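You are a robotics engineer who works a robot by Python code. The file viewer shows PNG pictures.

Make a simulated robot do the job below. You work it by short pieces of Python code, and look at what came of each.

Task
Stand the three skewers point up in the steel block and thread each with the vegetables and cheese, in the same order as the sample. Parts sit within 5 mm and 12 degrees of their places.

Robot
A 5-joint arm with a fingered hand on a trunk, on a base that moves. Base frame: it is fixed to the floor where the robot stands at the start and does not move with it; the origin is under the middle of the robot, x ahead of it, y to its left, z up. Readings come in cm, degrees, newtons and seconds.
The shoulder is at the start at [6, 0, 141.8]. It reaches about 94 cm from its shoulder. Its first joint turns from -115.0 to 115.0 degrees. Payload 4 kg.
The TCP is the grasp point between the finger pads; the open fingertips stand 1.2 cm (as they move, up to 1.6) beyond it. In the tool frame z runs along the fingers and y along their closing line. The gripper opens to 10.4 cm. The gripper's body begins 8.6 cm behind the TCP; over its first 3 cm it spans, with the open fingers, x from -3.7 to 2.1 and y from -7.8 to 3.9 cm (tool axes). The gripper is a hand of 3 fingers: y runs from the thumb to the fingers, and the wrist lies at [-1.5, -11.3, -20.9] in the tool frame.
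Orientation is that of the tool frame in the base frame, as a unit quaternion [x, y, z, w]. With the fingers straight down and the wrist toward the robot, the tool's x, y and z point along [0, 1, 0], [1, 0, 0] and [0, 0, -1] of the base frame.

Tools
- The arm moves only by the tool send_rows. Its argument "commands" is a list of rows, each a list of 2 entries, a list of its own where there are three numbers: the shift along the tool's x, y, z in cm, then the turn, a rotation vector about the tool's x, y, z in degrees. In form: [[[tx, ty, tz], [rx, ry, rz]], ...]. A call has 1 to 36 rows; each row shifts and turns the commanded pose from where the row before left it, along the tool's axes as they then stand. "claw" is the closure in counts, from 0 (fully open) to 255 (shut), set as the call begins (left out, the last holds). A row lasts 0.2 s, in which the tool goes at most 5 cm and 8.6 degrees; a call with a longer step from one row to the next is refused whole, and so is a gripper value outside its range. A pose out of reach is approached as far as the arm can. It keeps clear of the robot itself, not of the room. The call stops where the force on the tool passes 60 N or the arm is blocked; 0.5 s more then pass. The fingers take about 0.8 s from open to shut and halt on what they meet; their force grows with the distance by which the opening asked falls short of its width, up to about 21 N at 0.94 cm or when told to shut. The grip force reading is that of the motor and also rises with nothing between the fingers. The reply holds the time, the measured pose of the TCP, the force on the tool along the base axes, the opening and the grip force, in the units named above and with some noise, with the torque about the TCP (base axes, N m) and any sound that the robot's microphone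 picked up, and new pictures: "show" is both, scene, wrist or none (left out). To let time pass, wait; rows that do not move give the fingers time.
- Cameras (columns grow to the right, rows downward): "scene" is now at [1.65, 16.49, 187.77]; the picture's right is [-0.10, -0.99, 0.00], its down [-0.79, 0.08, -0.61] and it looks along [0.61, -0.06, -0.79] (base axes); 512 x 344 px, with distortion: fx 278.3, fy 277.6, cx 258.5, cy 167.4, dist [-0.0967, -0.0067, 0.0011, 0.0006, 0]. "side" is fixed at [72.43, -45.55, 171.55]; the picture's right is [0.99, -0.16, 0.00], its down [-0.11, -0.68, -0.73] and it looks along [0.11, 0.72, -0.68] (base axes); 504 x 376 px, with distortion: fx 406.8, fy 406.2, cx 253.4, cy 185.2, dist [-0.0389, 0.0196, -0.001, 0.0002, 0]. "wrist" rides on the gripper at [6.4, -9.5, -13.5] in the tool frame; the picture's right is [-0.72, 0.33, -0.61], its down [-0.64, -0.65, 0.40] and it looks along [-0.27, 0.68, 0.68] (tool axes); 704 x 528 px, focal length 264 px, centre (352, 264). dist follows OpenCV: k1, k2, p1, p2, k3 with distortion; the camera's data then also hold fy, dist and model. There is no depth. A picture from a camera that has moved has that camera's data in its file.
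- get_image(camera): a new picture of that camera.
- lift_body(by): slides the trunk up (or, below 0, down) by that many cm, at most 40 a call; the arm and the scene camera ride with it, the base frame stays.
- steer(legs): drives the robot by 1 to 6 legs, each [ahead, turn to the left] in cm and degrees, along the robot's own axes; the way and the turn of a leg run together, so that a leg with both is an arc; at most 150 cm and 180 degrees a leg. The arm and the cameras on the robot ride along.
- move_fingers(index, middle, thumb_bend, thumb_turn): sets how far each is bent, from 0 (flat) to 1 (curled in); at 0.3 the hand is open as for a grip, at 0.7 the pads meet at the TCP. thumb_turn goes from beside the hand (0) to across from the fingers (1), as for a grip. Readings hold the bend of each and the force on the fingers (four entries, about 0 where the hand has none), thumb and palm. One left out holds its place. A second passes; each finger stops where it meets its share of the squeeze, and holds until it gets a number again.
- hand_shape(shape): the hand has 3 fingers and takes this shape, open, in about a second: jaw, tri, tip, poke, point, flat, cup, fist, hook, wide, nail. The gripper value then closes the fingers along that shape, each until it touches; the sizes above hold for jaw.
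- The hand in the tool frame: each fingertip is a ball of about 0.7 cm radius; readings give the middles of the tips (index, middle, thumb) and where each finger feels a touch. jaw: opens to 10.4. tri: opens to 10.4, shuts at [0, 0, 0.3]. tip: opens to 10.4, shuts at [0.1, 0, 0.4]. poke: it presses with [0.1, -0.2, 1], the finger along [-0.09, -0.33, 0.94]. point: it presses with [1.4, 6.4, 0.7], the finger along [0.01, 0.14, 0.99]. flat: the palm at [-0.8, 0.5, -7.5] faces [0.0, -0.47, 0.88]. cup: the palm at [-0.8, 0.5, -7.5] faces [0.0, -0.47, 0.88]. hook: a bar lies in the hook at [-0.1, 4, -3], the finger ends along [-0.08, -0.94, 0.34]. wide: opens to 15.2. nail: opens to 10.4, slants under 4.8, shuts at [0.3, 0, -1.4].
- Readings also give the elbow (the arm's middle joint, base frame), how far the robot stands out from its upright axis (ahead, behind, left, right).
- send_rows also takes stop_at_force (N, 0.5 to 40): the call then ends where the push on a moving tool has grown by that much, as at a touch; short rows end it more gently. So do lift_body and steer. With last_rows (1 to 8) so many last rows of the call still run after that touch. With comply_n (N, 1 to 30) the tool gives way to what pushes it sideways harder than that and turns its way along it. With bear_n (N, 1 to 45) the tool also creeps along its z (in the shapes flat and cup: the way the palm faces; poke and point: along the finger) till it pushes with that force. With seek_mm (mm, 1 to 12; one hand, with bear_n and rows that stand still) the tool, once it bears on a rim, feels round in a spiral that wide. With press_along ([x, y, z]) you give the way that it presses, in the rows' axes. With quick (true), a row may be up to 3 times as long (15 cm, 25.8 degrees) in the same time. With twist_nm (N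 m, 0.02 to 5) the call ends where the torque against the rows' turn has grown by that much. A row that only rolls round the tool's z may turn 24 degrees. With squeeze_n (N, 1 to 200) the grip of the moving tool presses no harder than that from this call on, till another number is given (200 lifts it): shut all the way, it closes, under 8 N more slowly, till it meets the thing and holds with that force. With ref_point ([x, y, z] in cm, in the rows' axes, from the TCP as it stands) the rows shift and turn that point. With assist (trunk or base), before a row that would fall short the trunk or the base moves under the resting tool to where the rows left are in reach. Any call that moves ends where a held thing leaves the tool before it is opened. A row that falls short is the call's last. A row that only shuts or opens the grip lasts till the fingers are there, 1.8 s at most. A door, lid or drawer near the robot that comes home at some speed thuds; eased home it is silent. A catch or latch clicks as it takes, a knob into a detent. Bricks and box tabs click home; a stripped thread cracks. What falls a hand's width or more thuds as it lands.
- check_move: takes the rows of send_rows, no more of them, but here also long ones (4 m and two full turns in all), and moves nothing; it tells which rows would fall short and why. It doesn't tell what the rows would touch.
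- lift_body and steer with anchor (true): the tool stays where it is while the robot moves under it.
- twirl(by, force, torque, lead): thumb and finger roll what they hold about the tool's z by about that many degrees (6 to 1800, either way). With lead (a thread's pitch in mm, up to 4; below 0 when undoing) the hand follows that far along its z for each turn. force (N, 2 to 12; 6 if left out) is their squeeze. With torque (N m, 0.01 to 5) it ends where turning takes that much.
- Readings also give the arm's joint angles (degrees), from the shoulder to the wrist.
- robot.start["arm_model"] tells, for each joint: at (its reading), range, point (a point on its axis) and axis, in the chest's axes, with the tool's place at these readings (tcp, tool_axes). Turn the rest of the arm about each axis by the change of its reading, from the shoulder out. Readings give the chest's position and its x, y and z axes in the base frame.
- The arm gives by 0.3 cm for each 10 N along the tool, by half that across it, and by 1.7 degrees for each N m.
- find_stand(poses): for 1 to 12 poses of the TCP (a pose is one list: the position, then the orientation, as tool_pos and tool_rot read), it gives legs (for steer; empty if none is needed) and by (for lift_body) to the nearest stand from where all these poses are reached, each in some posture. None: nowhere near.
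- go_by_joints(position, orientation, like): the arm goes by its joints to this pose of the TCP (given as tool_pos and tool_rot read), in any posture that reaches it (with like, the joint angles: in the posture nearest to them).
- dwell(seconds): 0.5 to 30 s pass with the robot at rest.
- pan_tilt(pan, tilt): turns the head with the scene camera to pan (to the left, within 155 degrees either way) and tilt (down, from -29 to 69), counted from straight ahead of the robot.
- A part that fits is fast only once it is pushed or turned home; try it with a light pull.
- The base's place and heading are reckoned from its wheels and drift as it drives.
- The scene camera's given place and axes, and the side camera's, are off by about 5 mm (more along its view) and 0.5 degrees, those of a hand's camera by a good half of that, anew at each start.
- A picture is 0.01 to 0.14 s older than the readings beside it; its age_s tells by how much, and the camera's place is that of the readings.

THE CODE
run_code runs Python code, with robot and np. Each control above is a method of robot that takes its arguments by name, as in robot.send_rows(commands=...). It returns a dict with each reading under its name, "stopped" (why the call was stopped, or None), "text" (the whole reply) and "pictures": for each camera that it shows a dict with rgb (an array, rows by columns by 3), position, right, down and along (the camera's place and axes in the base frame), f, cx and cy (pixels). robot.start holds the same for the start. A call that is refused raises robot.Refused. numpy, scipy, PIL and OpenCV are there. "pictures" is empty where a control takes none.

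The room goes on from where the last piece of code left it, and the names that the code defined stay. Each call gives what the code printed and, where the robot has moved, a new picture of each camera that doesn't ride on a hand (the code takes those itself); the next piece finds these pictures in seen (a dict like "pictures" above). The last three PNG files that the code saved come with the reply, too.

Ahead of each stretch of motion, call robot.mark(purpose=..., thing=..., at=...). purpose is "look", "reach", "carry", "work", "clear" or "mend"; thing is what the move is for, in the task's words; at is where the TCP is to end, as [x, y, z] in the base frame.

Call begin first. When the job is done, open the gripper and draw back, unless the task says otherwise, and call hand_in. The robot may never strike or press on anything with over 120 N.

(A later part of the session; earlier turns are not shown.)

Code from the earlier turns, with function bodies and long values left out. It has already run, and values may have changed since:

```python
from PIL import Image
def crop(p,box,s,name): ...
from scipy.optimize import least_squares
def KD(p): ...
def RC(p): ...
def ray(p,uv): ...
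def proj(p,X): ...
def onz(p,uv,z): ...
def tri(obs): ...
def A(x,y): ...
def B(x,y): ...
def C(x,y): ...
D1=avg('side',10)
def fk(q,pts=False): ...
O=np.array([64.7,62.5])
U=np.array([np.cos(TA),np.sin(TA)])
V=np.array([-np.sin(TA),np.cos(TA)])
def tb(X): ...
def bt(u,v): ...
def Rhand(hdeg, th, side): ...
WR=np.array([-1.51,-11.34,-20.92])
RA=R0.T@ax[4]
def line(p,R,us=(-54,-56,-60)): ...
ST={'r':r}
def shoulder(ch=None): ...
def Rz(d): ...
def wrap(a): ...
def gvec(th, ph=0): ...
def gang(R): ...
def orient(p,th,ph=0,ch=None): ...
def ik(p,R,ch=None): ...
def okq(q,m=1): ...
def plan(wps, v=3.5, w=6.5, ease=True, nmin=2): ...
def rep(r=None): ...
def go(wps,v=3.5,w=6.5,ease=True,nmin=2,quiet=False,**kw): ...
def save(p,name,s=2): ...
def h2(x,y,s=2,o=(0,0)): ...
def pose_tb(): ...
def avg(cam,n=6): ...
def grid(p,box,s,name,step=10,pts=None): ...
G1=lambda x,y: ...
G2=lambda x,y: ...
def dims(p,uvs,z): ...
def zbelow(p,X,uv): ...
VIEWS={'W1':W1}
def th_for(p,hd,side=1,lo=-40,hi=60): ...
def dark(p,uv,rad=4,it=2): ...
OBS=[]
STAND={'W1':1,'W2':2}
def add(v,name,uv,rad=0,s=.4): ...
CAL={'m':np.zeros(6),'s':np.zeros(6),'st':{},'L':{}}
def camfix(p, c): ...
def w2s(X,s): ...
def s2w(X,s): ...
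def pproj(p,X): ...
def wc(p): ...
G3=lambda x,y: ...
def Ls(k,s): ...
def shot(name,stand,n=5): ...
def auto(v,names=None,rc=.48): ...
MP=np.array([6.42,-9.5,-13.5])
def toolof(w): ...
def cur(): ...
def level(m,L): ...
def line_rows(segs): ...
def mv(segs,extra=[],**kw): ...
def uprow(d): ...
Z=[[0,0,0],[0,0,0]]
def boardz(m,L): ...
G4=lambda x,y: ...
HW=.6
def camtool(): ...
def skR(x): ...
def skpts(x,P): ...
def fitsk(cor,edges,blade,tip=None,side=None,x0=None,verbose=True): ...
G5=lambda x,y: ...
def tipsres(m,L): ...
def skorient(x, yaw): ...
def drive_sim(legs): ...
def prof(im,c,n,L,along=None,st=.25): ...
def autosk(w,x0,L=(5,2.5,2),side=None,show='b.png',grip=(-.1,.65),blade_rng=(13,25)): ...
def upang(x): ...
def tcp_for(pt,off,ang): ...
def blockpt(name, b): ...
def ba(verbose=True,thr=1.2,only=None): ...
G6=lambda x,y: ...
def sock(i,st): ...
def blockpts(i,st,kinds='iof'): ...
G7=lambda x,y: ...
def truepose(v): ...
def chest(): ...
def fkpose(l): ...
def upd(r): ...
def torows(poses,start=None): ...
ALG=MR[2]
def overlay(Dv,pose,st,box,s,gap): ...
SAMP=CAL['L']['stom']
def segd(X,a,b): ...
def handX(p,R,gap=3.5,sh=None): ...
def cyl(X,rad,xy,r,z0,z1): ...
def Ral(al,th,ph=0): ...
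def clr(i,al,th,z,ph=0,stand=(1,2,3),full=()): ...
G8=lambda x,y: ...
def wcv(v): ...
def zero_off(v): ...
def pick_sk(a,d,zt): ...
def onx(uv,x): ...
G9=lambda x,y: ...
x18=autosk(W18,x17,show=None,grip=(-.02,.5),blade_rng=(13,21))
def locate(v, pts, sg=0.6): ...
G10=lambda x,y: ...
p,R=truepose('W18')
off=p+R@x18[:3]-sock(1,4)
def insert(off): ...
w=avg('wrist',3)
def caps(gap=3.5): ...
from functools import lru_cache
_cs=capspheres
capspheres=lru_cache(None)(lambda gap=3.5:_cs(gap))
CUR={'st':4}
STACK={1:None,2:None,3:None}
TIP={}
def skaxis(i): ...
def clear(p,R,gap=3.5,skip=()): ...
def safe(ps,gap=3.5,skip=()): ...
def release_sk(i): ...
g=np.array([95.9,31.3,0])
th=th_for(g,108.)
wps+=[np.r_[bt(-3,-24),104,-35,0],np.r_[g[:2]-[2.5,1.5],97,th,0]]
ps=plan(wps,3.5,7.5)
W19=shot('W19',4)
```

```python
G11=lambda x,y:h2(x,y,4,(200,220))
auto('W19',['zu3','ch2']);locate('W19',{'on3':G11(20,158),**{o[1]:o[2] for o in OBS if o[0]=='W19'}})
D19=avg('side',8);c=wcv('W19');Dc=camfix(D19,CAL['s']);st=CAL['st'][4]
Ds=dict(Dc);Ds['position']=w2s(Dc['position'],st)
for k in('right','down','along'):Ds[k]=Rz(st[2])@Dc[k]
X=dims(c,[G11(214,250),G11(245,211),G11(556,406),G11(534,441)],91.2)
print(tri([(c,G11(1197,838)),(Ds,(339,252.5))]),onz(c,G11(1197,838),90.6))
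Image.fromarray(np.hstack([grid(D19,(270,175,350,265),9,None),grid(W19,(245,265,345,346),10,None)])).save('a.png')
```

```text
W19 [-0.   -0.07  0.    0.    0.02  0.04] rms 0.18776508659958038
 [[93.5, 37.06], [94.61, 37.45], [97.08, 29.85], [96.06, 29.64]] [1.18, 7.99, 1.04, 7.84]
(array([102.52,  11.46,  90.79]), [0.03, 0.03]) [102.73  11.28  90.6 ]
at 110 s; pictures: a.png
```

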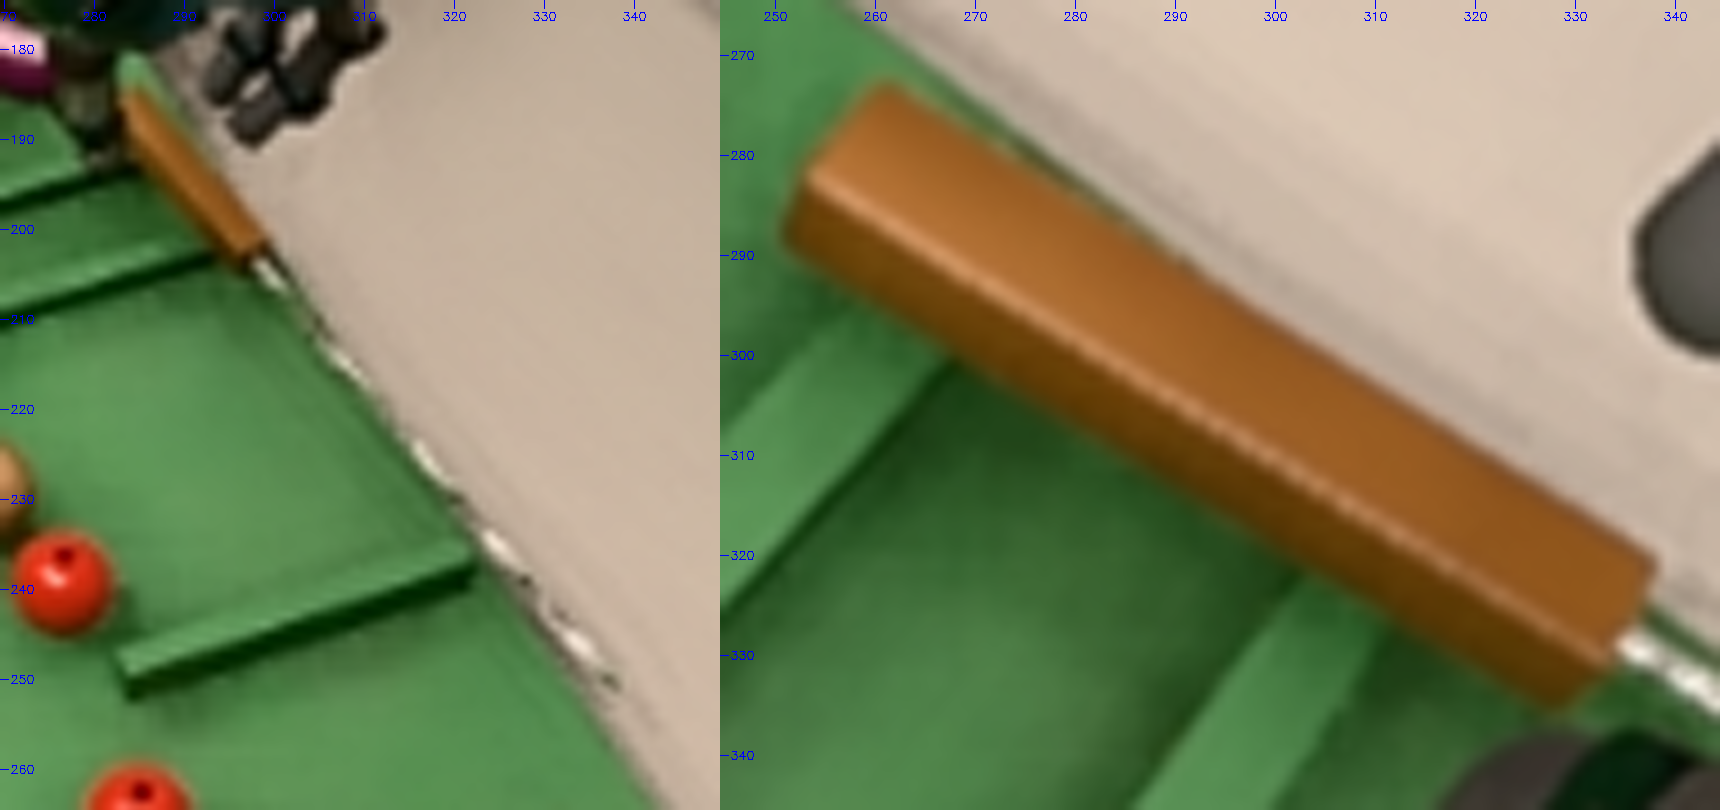

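```python
a=(X[0]+X[1])/2;d=a-np.array([102.65,11.35,0]);d[2]=0;d/=np.linalg.norm(d);hd=np.degrees(np.arctan2(d[1],d[0]))
g=a-d*6.2-zero_off('W19')*.5-.12*np.array([d[1],-d[0],0]);th=th_for(g,hd);print(g,hd,th)
go([np.r_[g[:2],93.6,th],np.r_[g[:2],92.1,th]],v=2.2)
r=mv([(np.r_[g[:2],91.5],.2),(np.r_[g[:2],90.8],.08)],stop_at_force=1.5);print(r.get('touch'))
if cur()[0][2]<91.35:
    r=upd(robot.send_rows(commands=[uprow(.05),Z,Z,Z],claw=255));rep();print(r['fingertips'],r.get('touch'))
w=avg('wrist',4);grid(w,(230,230,590,490),3,'a.png',20)
```

```text
[95.88 31.28 91.18] 108.35682266933763 11.531968964593379
t 111.3 pos [95.84 31.29 91.95] ang [11.55 -0.27] F [0.3, 0.1, -0.9] gap 2.87 gf 0.0 ff [0.0, 0.0, 0.1, 0.0, 0.0, 0.0] stop None
t 113.8 pos [95.97 31.33 91.18] ang [11.6  -0.19] F [0.0, -0.5, -0.2] gap 2.87 gf 0.1 ff [0.0, 0.1, 0.0, 0.0, 0.4, 0.0] stop stopped in row 10: the force on the tool changed by as much as was asked; the commanded pose now lies on the row's line, as far along as the tool got
[None, None, [-0.16, -2.52, 1.21]]
t 115.5 pos [95.99 31.35 91.23] ang [11.62 -0.13] F [0.3, 0.0, 0.6] gap 0.47 gf 21.2 ff [15.0, 5.8, 0.1, 0.0, 20.7, 0.0] stop None
[[0.41, 0.85, 0.53], [-1.1, 0.84, 0.39], [-0.15, -1.42, 0.3]] [[0.42, 0.41, 0.39], [-1.02, 0.47, 0.45], [-0.06, -0.87, 0.3]]
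at 115 s; pictures: scene, side, a.png
```

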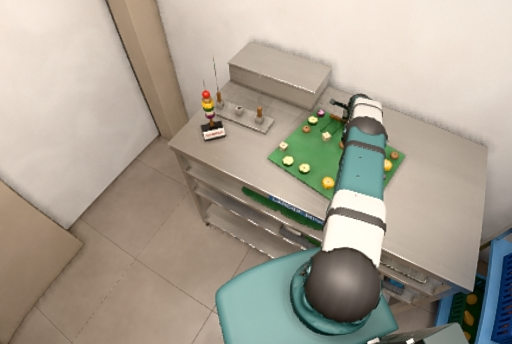

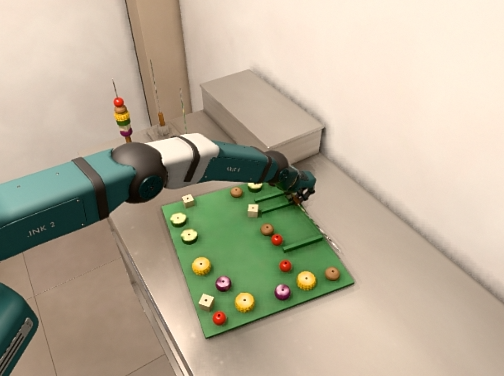

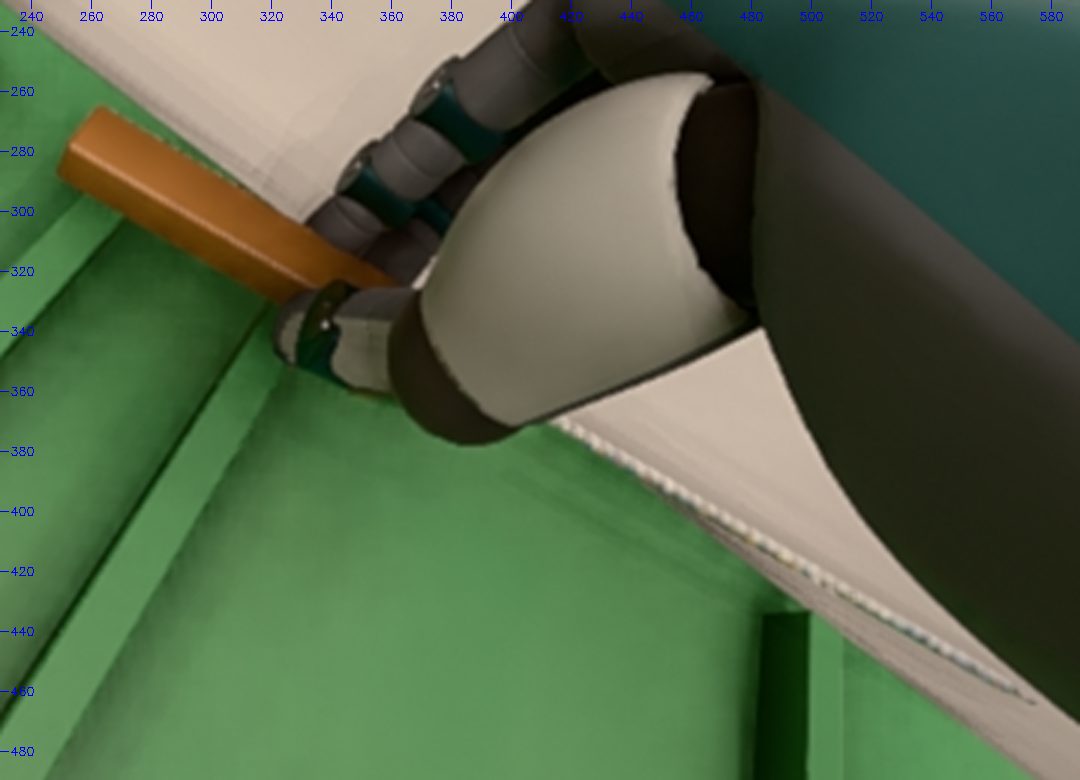

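```python
p,R=cur();th,ph=gang(R);x=np.array([5.8,-.2,1.8,0,-11.6,0.]);ang=upang(x)
def premap(F,legs):
    (u,v),h=pose_tb();u2,v2,h2_=drive_sim(legs)[-1];return bt(*(np.array([u,v])+Rz(h-h2_)[:2,:2]@(np.array(F)-[u2,v2])))
Rp=skorient(x,CAL['B'][3]-.2);pp=sock(2,4)-Rp@x[:3];print(line(pp,Rp,(-64.2,)),pose_tb())
legs=[[0,44],[6.7,0]];pre=premap([-12,-9.5],legs);print(tb(pre),drive_sim(legs)[-1])
wps=[[p[0],p[1],94,th,ph],np.r_[bt(9,-44),101,0,0],np.r_[pre,107,ang]]
ps=plan(wps,3.2,7);print(safe(ps,1.),ik(*ps[-1]))
robot.mark(purpose='carry',thing='skewer',at=list(pp-[0,0,3.4]))
r=go(wps,3.2,7)
r=upd(robot.steer(legs=legs));rep();print(pose_tb(),tb(cur()[0]));CUR['st']=5;CAL['st'][5]=CAL['st'][4].copy()
W20=shot('W20',5);x20=autosk(W20,x,L=(7,3,2,2),grip=(-.2,.55),show='b.png',blade_rng=(13,23))
grid(W20,(100,120,300,270),7,'a.png',10,pproj(wc(W20),list(blockpts(1,5).values())+list(blockpts(2,5).values())))
```

```text
(np.float64(38.55205681853353), array([-21.46, -10.72]), np.float64(104.32047886163554), [(-64.2, np.float64(-44.8), np.float64(54.6))]) (array([-64.11, -61.02]), np.float64(46.06264466463904))
[  4.51 -64.98] [-64.12 -54.32  90.06]
{'sample': 40.3, 1: 25.7, 2: 37.2, 3: 45.8, 'box': 13.9, 'table': 2.0} (array([ 50.46,  58.21, 109.57, -68.54, -82.96]), np.float64(46.158103996727746))
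t 119.8 pos [ 94.7    4.75 107.06] ang [-78.32  -0.28] F [-0.9, -0.1, -0.1] gap 0.44 gf 21.0 ff [14.6, 6.0, 0.0, 0.0, 20.5, 0.1] stop None
t 123.1 pos [ 57.86  48.84 107.04] ang [-78.39  -0.1 ] F [0.3, -0.3, -1.0] gap 0.43 gf 21.3 ff [14.4, 5.5, 0.0, 0.1, 19.9, 0.0] stop None
(array([-63.99, -54.22]), np.float64(89.66774305218166)) [-11.72  -9.8 ]
skewer [  5.83  -0.28   1.86  -4.58 -11.75  -1.52] grip [-0.19 -0.16  0.6 ] upright at [-78.2    1.04] med res 0.32
at 123 s; pictures: scene, side, b.png, a.png
```

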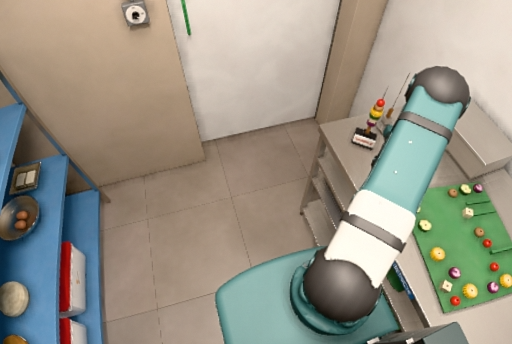

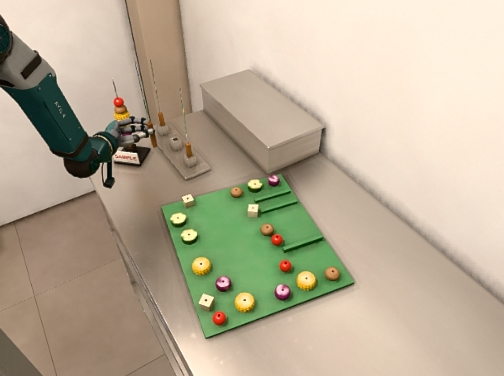

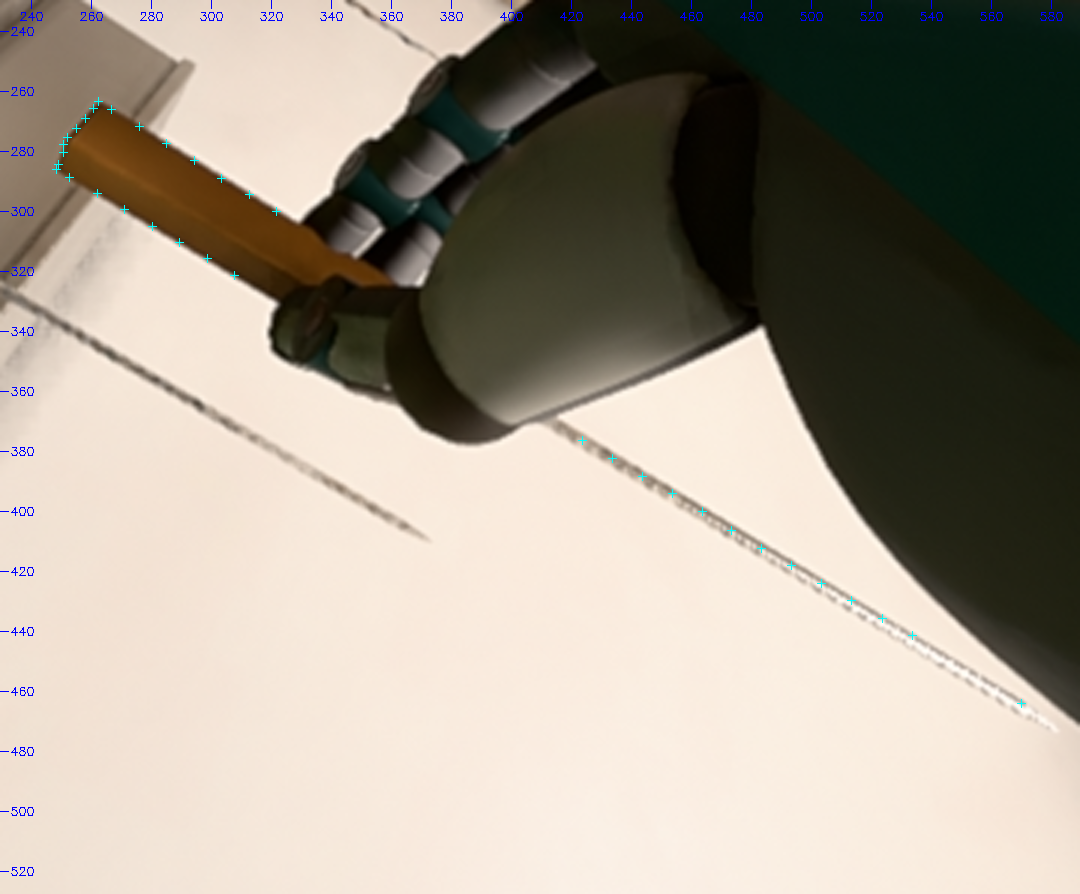

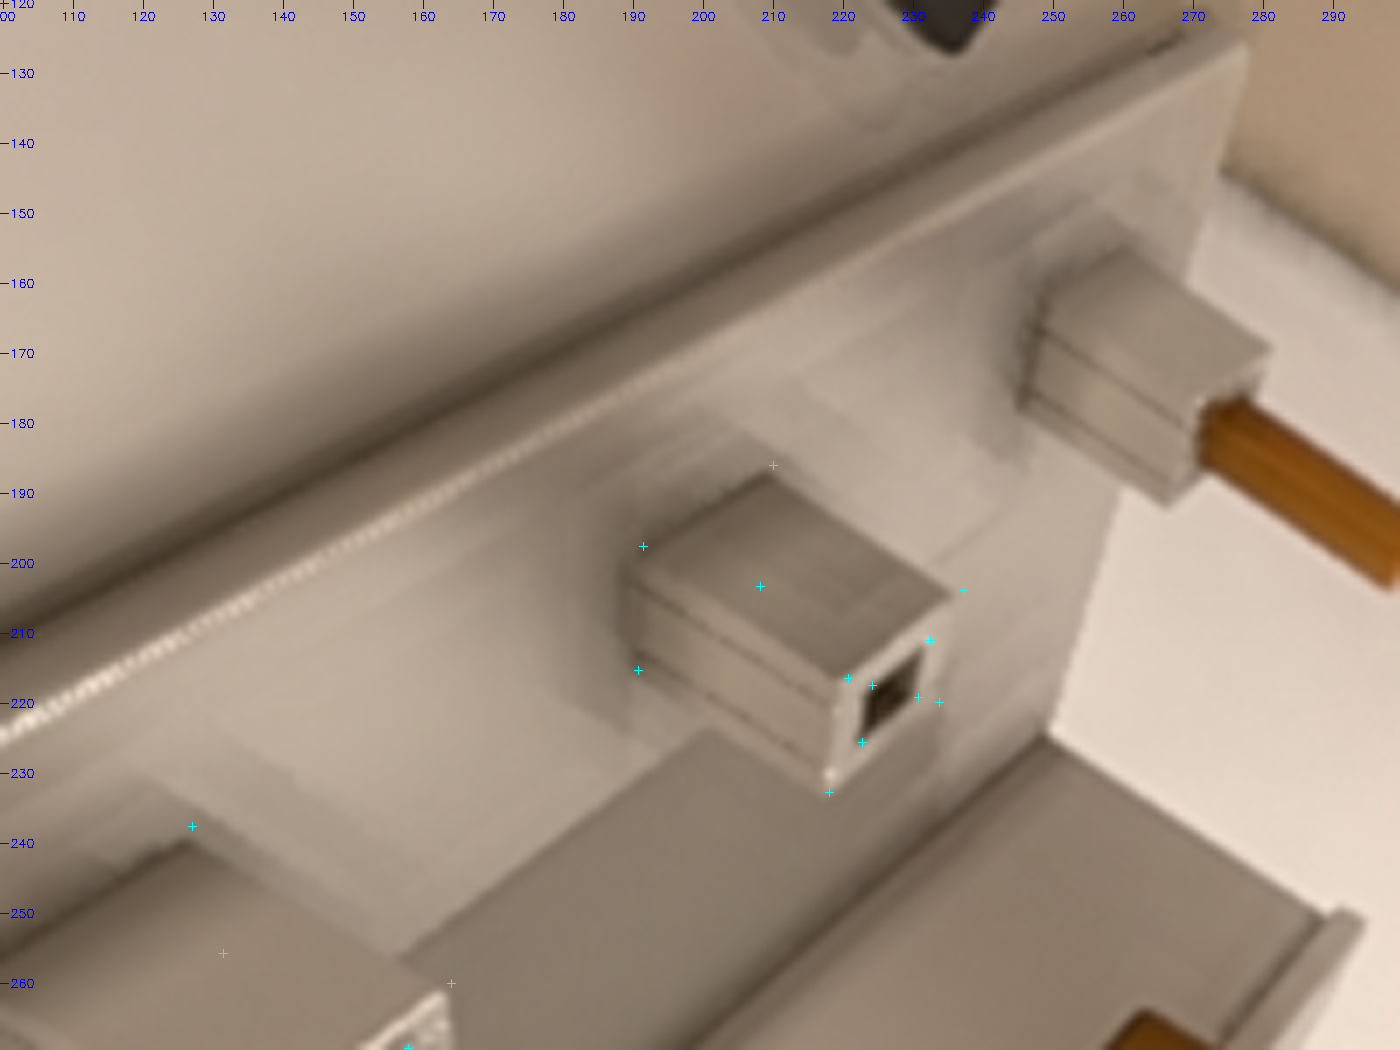

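```python
G12=lambda x,y:h2(x,y,7,(100,120))
for k,u in {'2i-+':(923,645),'2i--':(865,688),'2i+-':(858,742),'2i++':(914,697),'2o-+':(955,594),'2o--':(838,679),'2o+-':(826,795),'2f-+':(768,474),'1f-+':(186,840),'1o-+':(445,988),'3o-+':(1272,348),'3o+-':(1166,507),'3f-+':(1126,248),'3f+-':(1018,405)}.items(): add('W20','B'+k,G12(*u),0,.6)
ba(only=['W20'])
r=upd(robot.steer(legs=[[3,0]]));print(pose_tb());CUR['st']=6;CAL['st'][6]=CAL['st'][5].copy()
ang=upang(x20);s2=sock(2,6)
t1=tcp_for(s2+np.r_[-1.5*U-1*V,4.5],x20[:3],ang);t2=tcp_for(s2+[0,0,.8],x20[:3],ang)
ps=plan([np.r_[t1,ang],np.r_[t2,ang],np.r_[t2-[0,0,4.3],ang]]);print(safe(ps,3.,(2,)))
r=go([np.r_[t1,ang]],v=2.5,w=4)
W21=shot('W21',6);x21=autosk(W21,x20,show=None,grip=(-.2,.55),blade_rng=(13,23))
grid(W21,(130,180,290,300),8,'a.png',10,pproj(wc(W21),list(blockpts(2,6).values())))
```

```text
W20 {} rms 0.34 [ 0.03  0.02  0.01 -0.02  0.03  0.01]
mount [ 0.07 -0.1   0.67  0.19 -0.23 -0.1 ] [0.06 0.06 0.08 0.14 0.11 0.09] side [-0.    0.02 -0.17 -0.02 -0.    0.02] 
block [64.   63.22 92.6  24.79 10.12  0.7   1.39  3.45] [0.66 0.55 0.08 0.45 0.08 0.01 0.01 0.03] stands {1: array([0.21, 0.09, 0.05]), 2: array([ 0.33, -0.05, -0.17]), 3: array([-0.12, -0.49, -0.38]), 4: array([-0.47, -0.48, -0.24]), 5: array([-0.27, -0.3 , -0.03])}
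(array([-64.03, -51.23]), np.float64(89.68354474851701))
{'sample': 0.3, 1: 5.2, 2: 3.8, 3: 4.3, 'box': 16.9, 'table': 1.0}
t 126.0 pos [ 62.26  61.02 103.23] ang [-78.31   0.81] F [-0.5, -0.3, -0.8] gap 0.46 gf 21.2 ff [14.4, 5.5, 0.1, 0.1, 19.8, 0.0] stop None
skewer [  5.74  -0.5    1.84  -4.78 -11.91  -3.81] grip [-0.27 -0.14  0.56] upright at [-77.93   3.29] med res 0.46
at 126 s; pictures: scene, side, a.png
```

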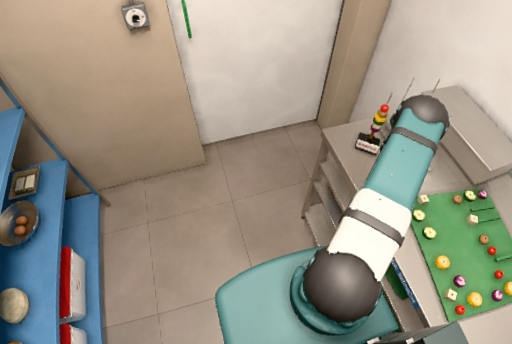

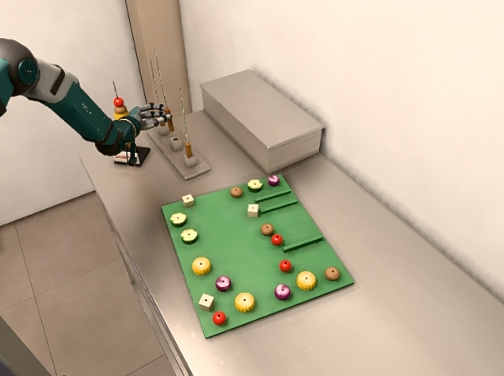

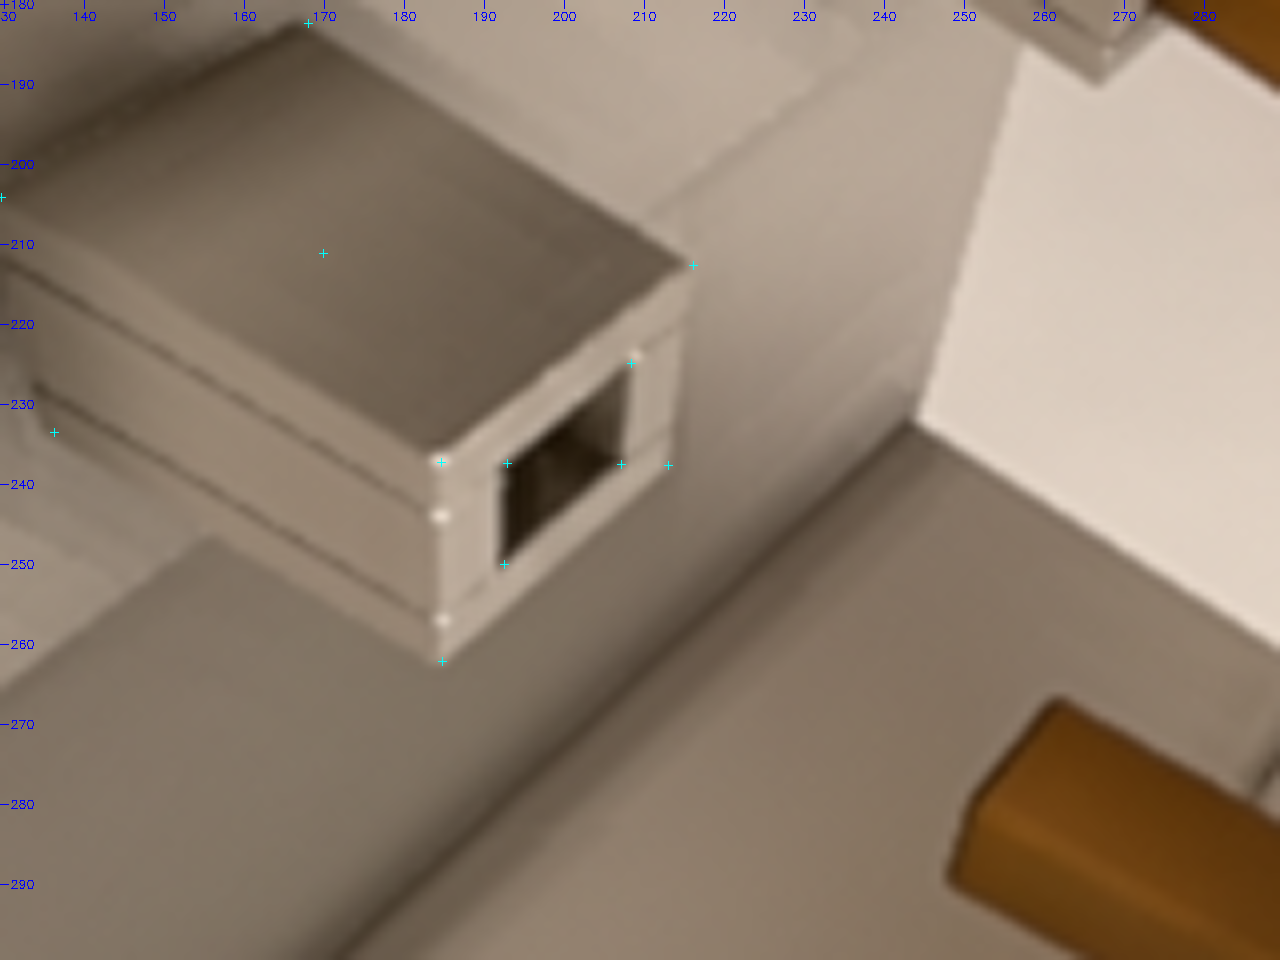

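```python
G13=lambda x,y:h2(x,y,8,(130,180))
D21=avg('side',6);print('sample change',np.abs(D21['f32']-D1['f32'])[75:108,106:124].mean(),np.abs(D21['f32']-D1['f32'])[155:168,112:126].mean(),clear(*cur(),1.,(2,)))
pts={'B2i-+':G13(631,361),'B2i--':G13(501,465),'B2i+-':G13(502,566),'B2i++':G13(622,463),'B2o-+':G13(695,263),'B2o--':G13(438,459),'B2o+-':G13(441,664),'B2o++':G13(671,466),'B2f-+':G13(305,24),'B3o+-':G13(1097,88)}
locate('W21',pts)
x21=autosk(W21,x21,show=None,grip=(-.2,.55),blade_rng=(13,22));ang=upang(x21);s2=sock(2,6)-zero_off('W21')
t1=tcp_for(s2+[0,0,2.5],x21[:3],ang);t2=tcp_for(s2+[0,0,.8],x21[:3],ang)
ps=plan([np.r_[t1,ang],np.r_[t2,ang],np.r_[t2-[0,0,4.3],ang]]);c=safe(ps,1.,(2,));print(c);assert min(c.values())>.5
Rq=orient(t2,*ang);print('hand yaw',np.degrees(np.arctan2(Rq[1,2],Rq[0,2])),CAL['B'][3]+CAL['st'][6][2])
r=go([np.r_[t1,ang],np.r_[t2,ang]],v=1.5,w=3)
W22=shot('W22',6);D22=avg('side',10);x22=autosk(W22,x21,show=None,grip=(-.2,.55),blade_rng=(13,22))
p,R=cur();E=p+R@x22[:3];print(E-sock(2,6))
im1=grid(W22,(190,200,300,310),8,None,10,np.r_[pproj(wc(W22),list(blockpts(2,6).values())),pproj(camtool(),skpts(x22,[[0,HW,-HW],[0,-HW,-HW],[0,-HW,HW]]))])
im2=grid(D22,(160,108,190,152),20,None,5,proj(camfix(D22,CAL['s']),s2w(np.array([E,sock(2,6),p+R@skpts(x22,[[-8,0,0]])[0]]),CAL['st'][6])))
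Image.fromarray(np.hstack([im1,im2])).save('a.png')
```

```text
sample change 1.7104188002888465 16.441208746641763 {'sample': np.float64(0.6856026485629167), 1: np.float64(6.530735558588643), 2: np.float64(10.177517225310732), 3: np.float64(7.9550380704847665), 'box': np.float64(18.686228160404383), 'table': np.float64(9.070283405513834)}
W21 [-0.01 -0.    0.04 -0.   -0.01  0.01] rms 0.27463353909701754
skewer [  5.73  -0.49   1.87  -4.65 -12.1   -3.71] grip [-0.27 -0.15  0.56] upright at [-77.75   3.19] med res 0.28
{'sample': 1.0, 1: 5.8, 2: 3.2, 3: 5.2, 'box': 16.9, 'table': 0.7}
hand yaw 25.066465061744083 24.756385366942467
t 127.3 pos [63.18 62.72 99.38] ang [-77.75   3.59] F [-0.4, 0.3, -0.8] gap 0.46 gf 21.1 ff [14.4, 5.5, 0.0, 0.0, 19.8, 0.0] stop None
skewer [  5.73  -0.47   1.89  -4.16 -12.3   -3.55] grip [-0.27 -0.14  0.57] upright at [-77.57   3.08] med res 0.25
[ 0.05 -0.04  0.76]
at 127 s; pictures: scene, side, a.png
```

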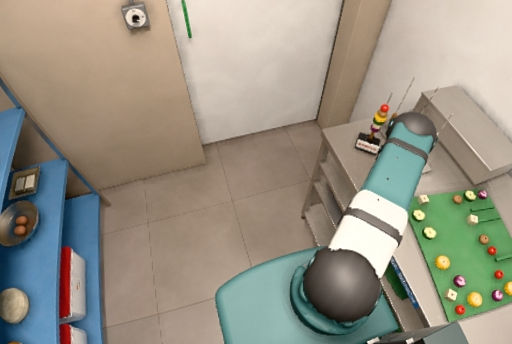

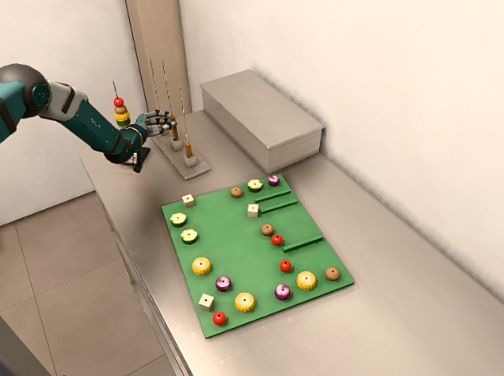

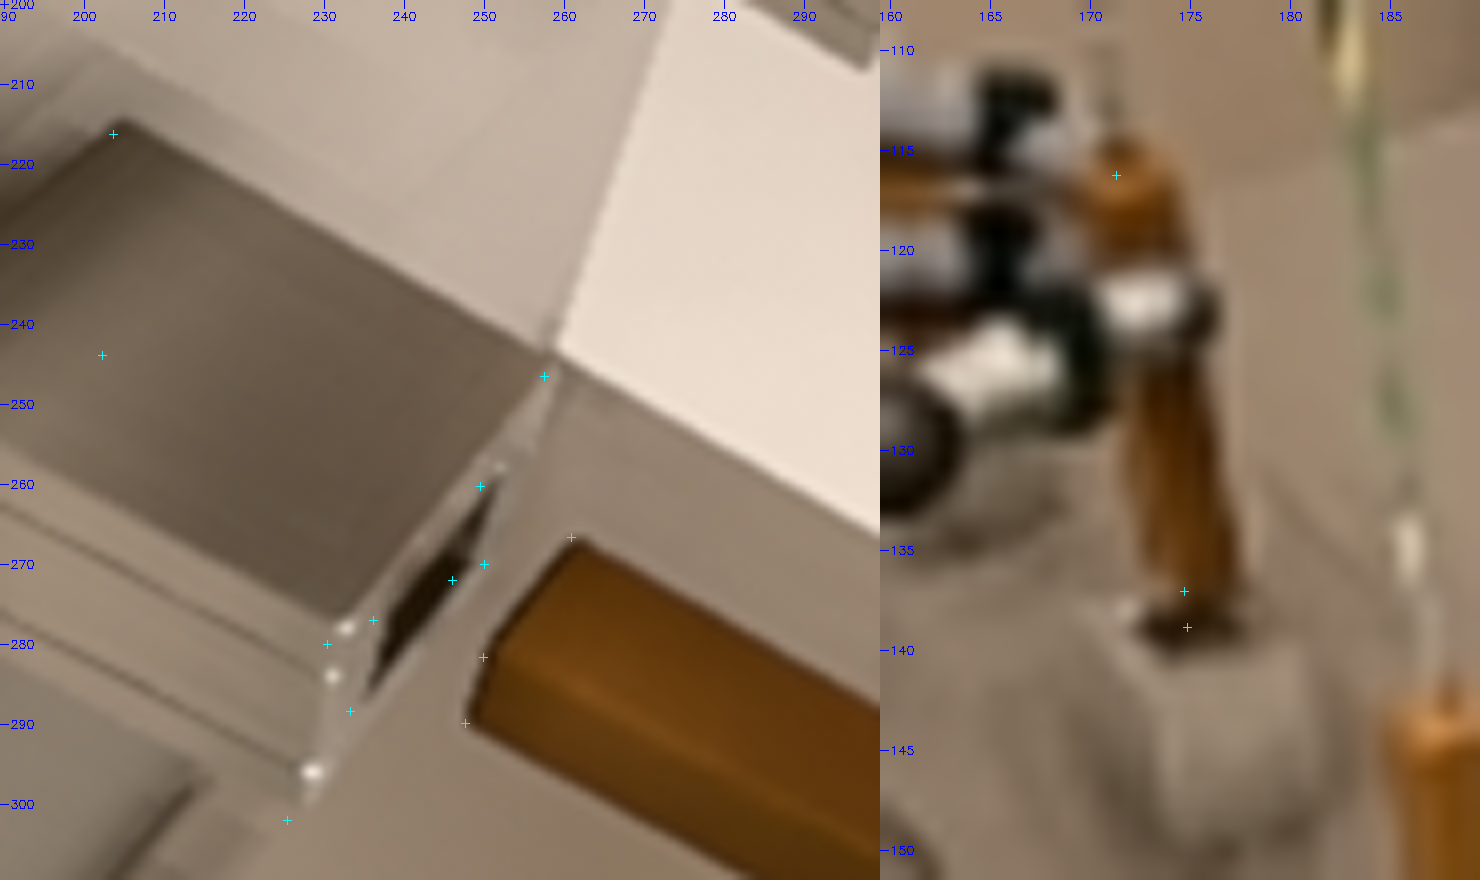

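```python
locate('W22',{'B2i-+':G10(498,473),'B2i--':G10(391,607),'B2i+-':G10(367,700),'B2i++':G10(470,568),'B2o--':G10(343,626),'B2o+-':G10(305,806),'B2f-+':G10(124,116),'B2o-+':G10(558,362)})
p,R=truepose('W22');off=p+R@x22[:3]-sock(2,6);print(off)
dep=insert(off)
w=avg('wrist',3);grid(w,(220,220,420,380),4,'a.png',20)
```

```text
W22 [-0.12  0.1   0.02 -0.02 -0.02  0.01] rms 0.27358521656161816
[0.05 0.09 0.7 ]
t 129.4 pos [63.02 62.68 98.72] ang [-77.71   3.58] F [0.6, 0.3, 1.6] gap 0.46 gf 20.7 ff [14.4, 5.4, 0.0, 0.1, 19.8, 0.0] stop stopped in row 8: the force on the tool changed by as much as was asked; the commanded pose now lies on the row's line, as far along as the tool got
depth -0.047524876497774926 [[0.34, 0.43, 0.34], [-1.18, 0.56, 0.23], [-0.11, -0.81, 0.3]]
at 129 s; pictures: scene, side, a.png
```

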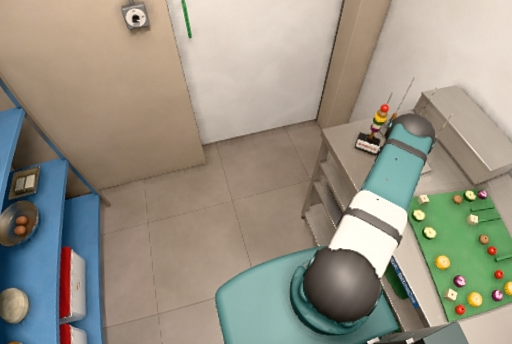

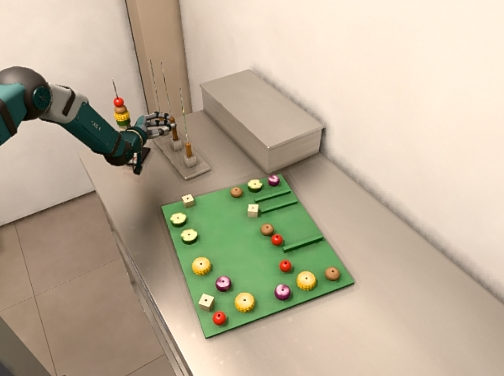

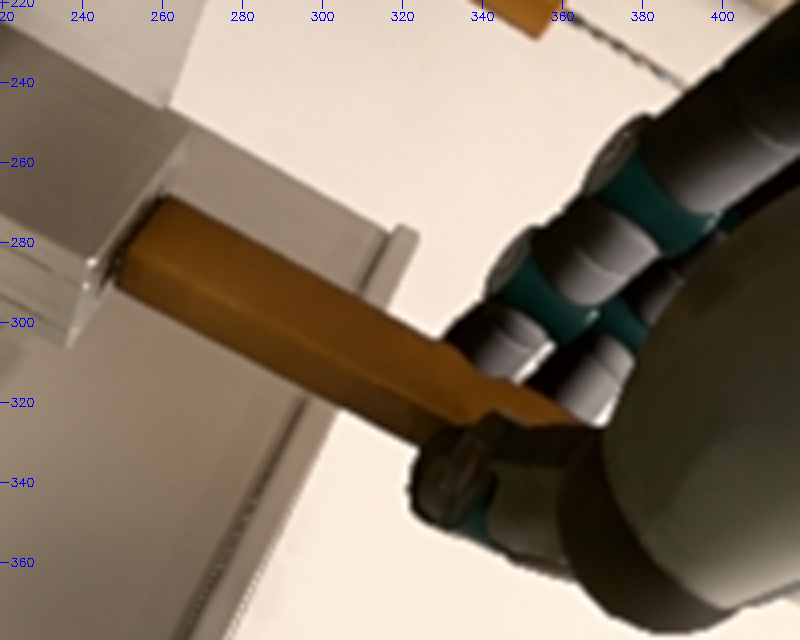

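```python
W23=shot('W23',6,8);D23=avg('side',12);print(r['torque'],r['ft_force'])
Image.fromarray(np.hstack([grid(W23,(225,240,285,310),14,None,10),grid(D23,(165,125,186,153),35,None,5)])).save('a.png')
```

```text
[0.04, 0.01, -0.01] [-0.4, 0.3, -0.8]
at 129 s; pictures: a.png
```

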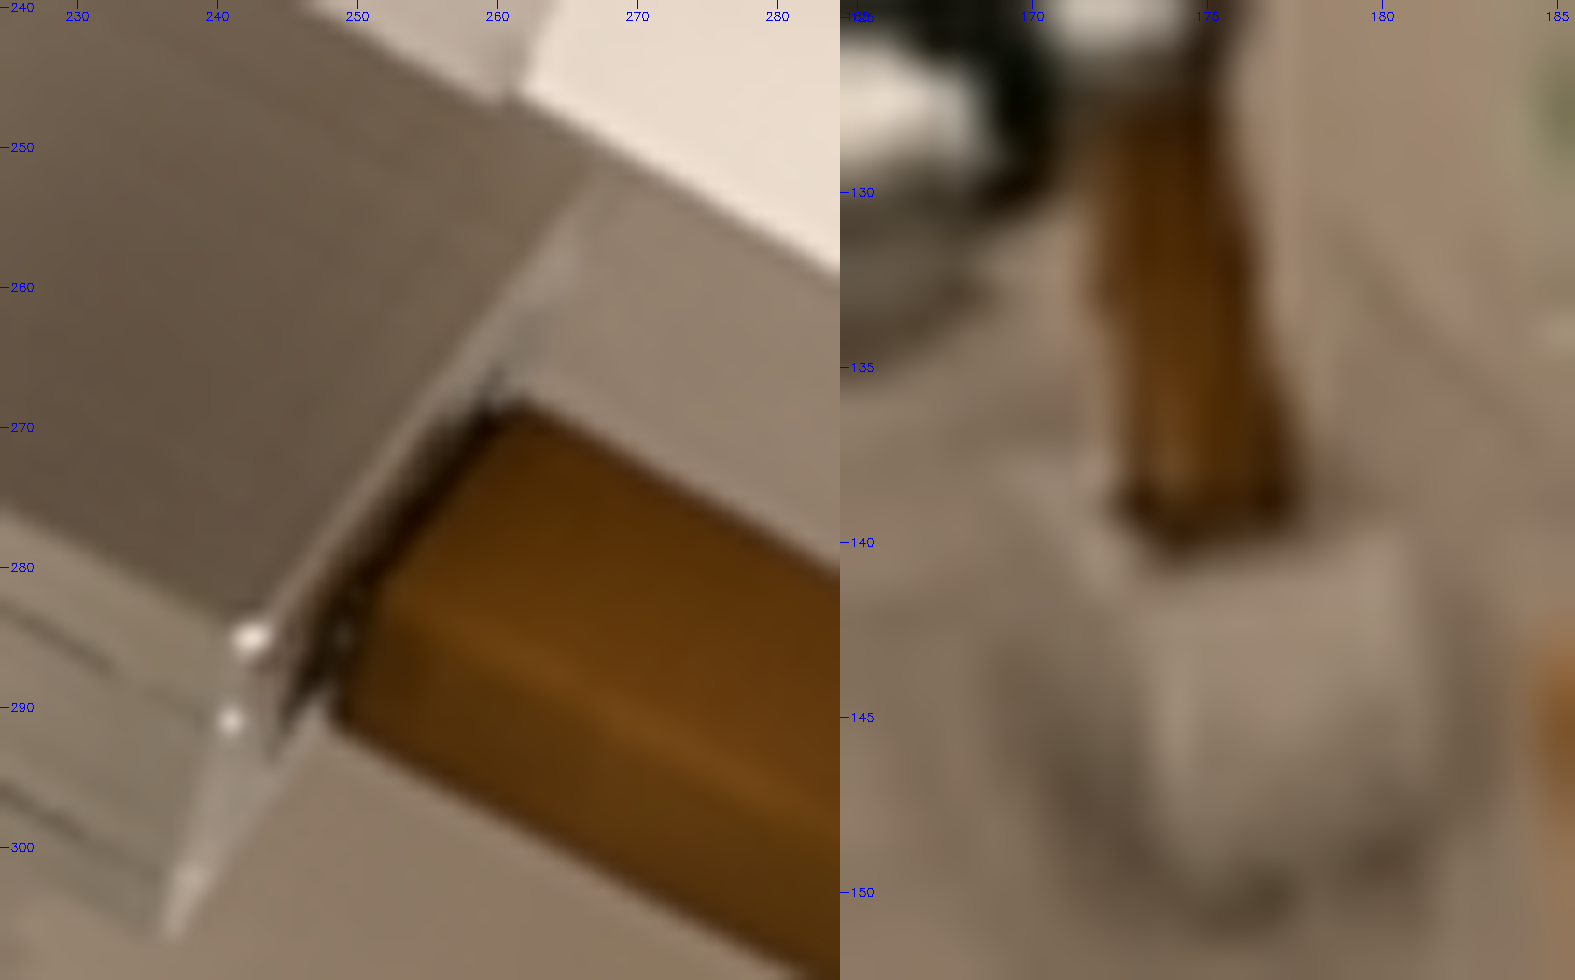

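```python
print(ST['r']['text'])
G14=lambda x,y:h2(x,y,14,(225,240))
locate('W23',{'B2i-+':G14(503,360),'B2i+-':G14(268,770),'B2o--':G14(247,634),'B2o+-':G14(170,945),'B2o-+':G14(608,168)})
x23=autosk(W23,x22,show='b.png',grip=(-.2,.55),blade_rng=(13,22),L=(2.5,2))
p,R=truepose('W23');off=p+R@x23[:3]-sock(2,6);print(off,off[:2]@U,off[:2]@V)
grid(W23,(225,240,285,310),14,'a.png',10,np.r_[pproj(wcv('W23'),list(blockpts(2,6).values())),pproj(camtool(),skpts(x23,[[0,HW,-HW],[0,-HW,-HW],[0,-HW,HW],[0,HW,HW]]))])
```

```text
t: 129.4
tool_pos: [62.89, 62.78, 98.76]
tool_rot: [-0.145, 0.765, 0.156, 0.608]
ft_force: [0.6, 0.3, 1.6]
torque: [0.05, 0.0, 0.0]
finger_gap: 0.46
finger_force: 20.7
shape: jaw
bend: [0.68, 0.69, 0.65, 1.0]
finger forces: [14.4, 5.4, 0.0, 0.1, 19.8, 0.0]
fingertips: [[0.41, 0.85, 0.53], [-1.2, 0.96, 0.41], [-0.06, -1.23, 0.28]]
touch: [[0.34, 0.43, 0.34], [-1.18, 0.56, 0.23], [-0.11, -0.81, 0.3]]
joint angles: [50.8, 81.6, 0.0, 69.3, 0.0, -53.3, -79.7]
elbow: [39.93, 25.36, 133.03]
joints allow a turn about the tool's z of: [0.0, -20.0]
trunk travel left (down, up): [-83.2, 15.8]
robot x, y, heading: [26.47, -10.16, 113.1]
stands out: [57.5, 28.6, 32.6, 63.9]
chest position: [26.6, -10.33, 131.84]
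chest axes: [[-0.3936, 0.9193, 0.0], [-0.9193, -0.3936, 0.0], [0.0, 0.0, 1.0]]
head pan, tilt: [-17.0, 54.9]
stopped in row 8: the force on the tool changed by as much as was asked; the commanded pose now lies on the row's line, as far along as the tool got
W23 [-0.04  0.04  0.02 -0.   -0.01  0.01] rms 0.5588888195498151
skewer [  5.79  -0.57   1.88  -4.69 -12.27  -4.34] grip [-0.2  -0.16  0.56] upright at [-77.55   3.8 ] med res 0.17
[-0.09 -0.03  0.02] -0.09174306075193368 0.002729793152198339
at 129 s; pictures: b.png, a.png
```

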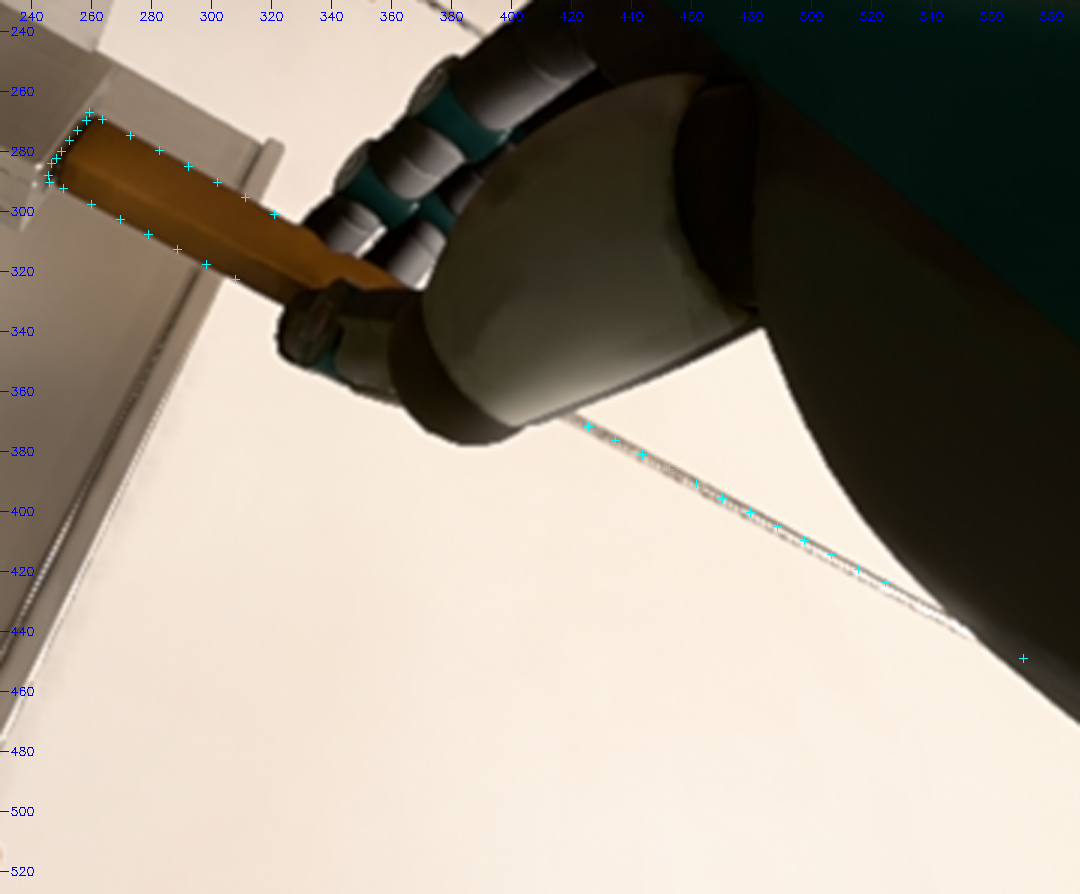

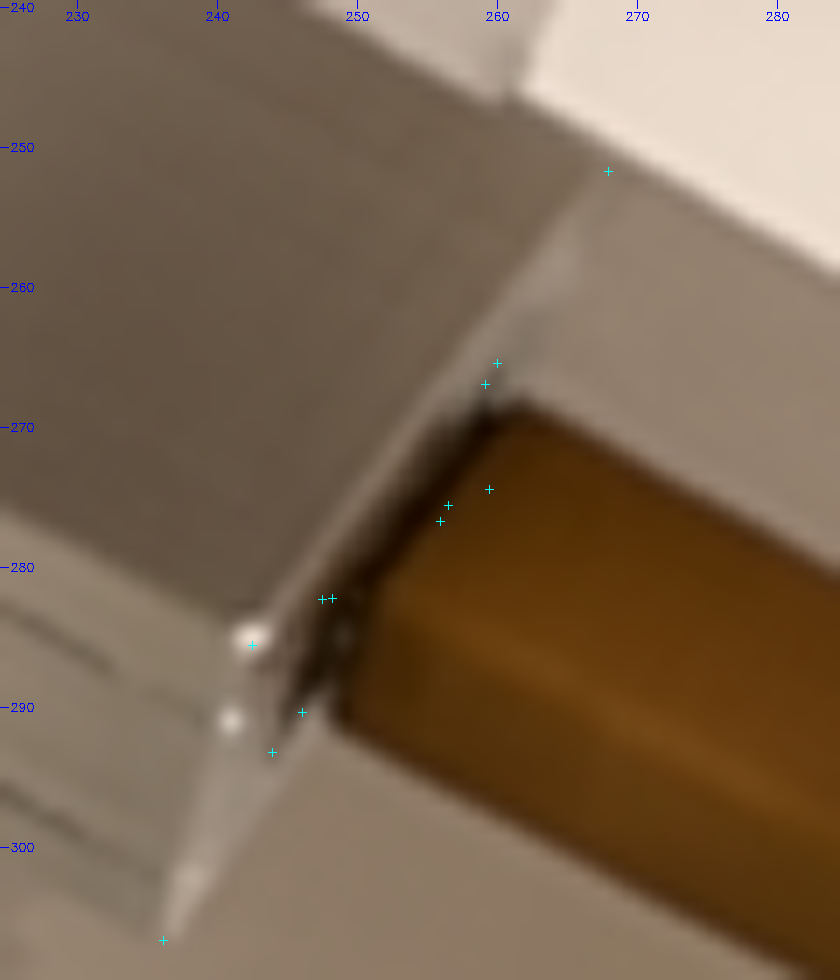

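```python
p,R=cur();dl=np.r_[-.09*U-.16*V,0];c=p+dl
robot.mark(purpose='mend',thing='skewer',at=list(c-[0,0,3.4]))
r=mv([(p+[0,0,.25],.25),(c+[0,0,.25],.2),(c-[0,0,.6],.12),(c-[0,0,2.9],.35),(c-[0,0,4.0],.12)],stop_at_force=3);print('depth',p[2]-cur()[0][2],r['torque'])
w=avg('wrist',3);grid(w,(220,220,420,380),4,'a.png',20)
```

```text
t 135.0 pos [63.   62.46 95.24] ang [-77.73   3.5 ] F [0.3, -0.3, 1.3] gap 0.46 gf 21.1 ff [14.6, 5.2, 0.0, 0.0, 19.8, 0.0] stop stopped in row 25: the force on the tool changed by as much as was asked; the commanded pose now lies on the row's line, as far along as the tool got
depth 3.4775866025776594 [-0.01, -0.04, 0.01]
at 135 s; pictures: scene, side, a.png
```

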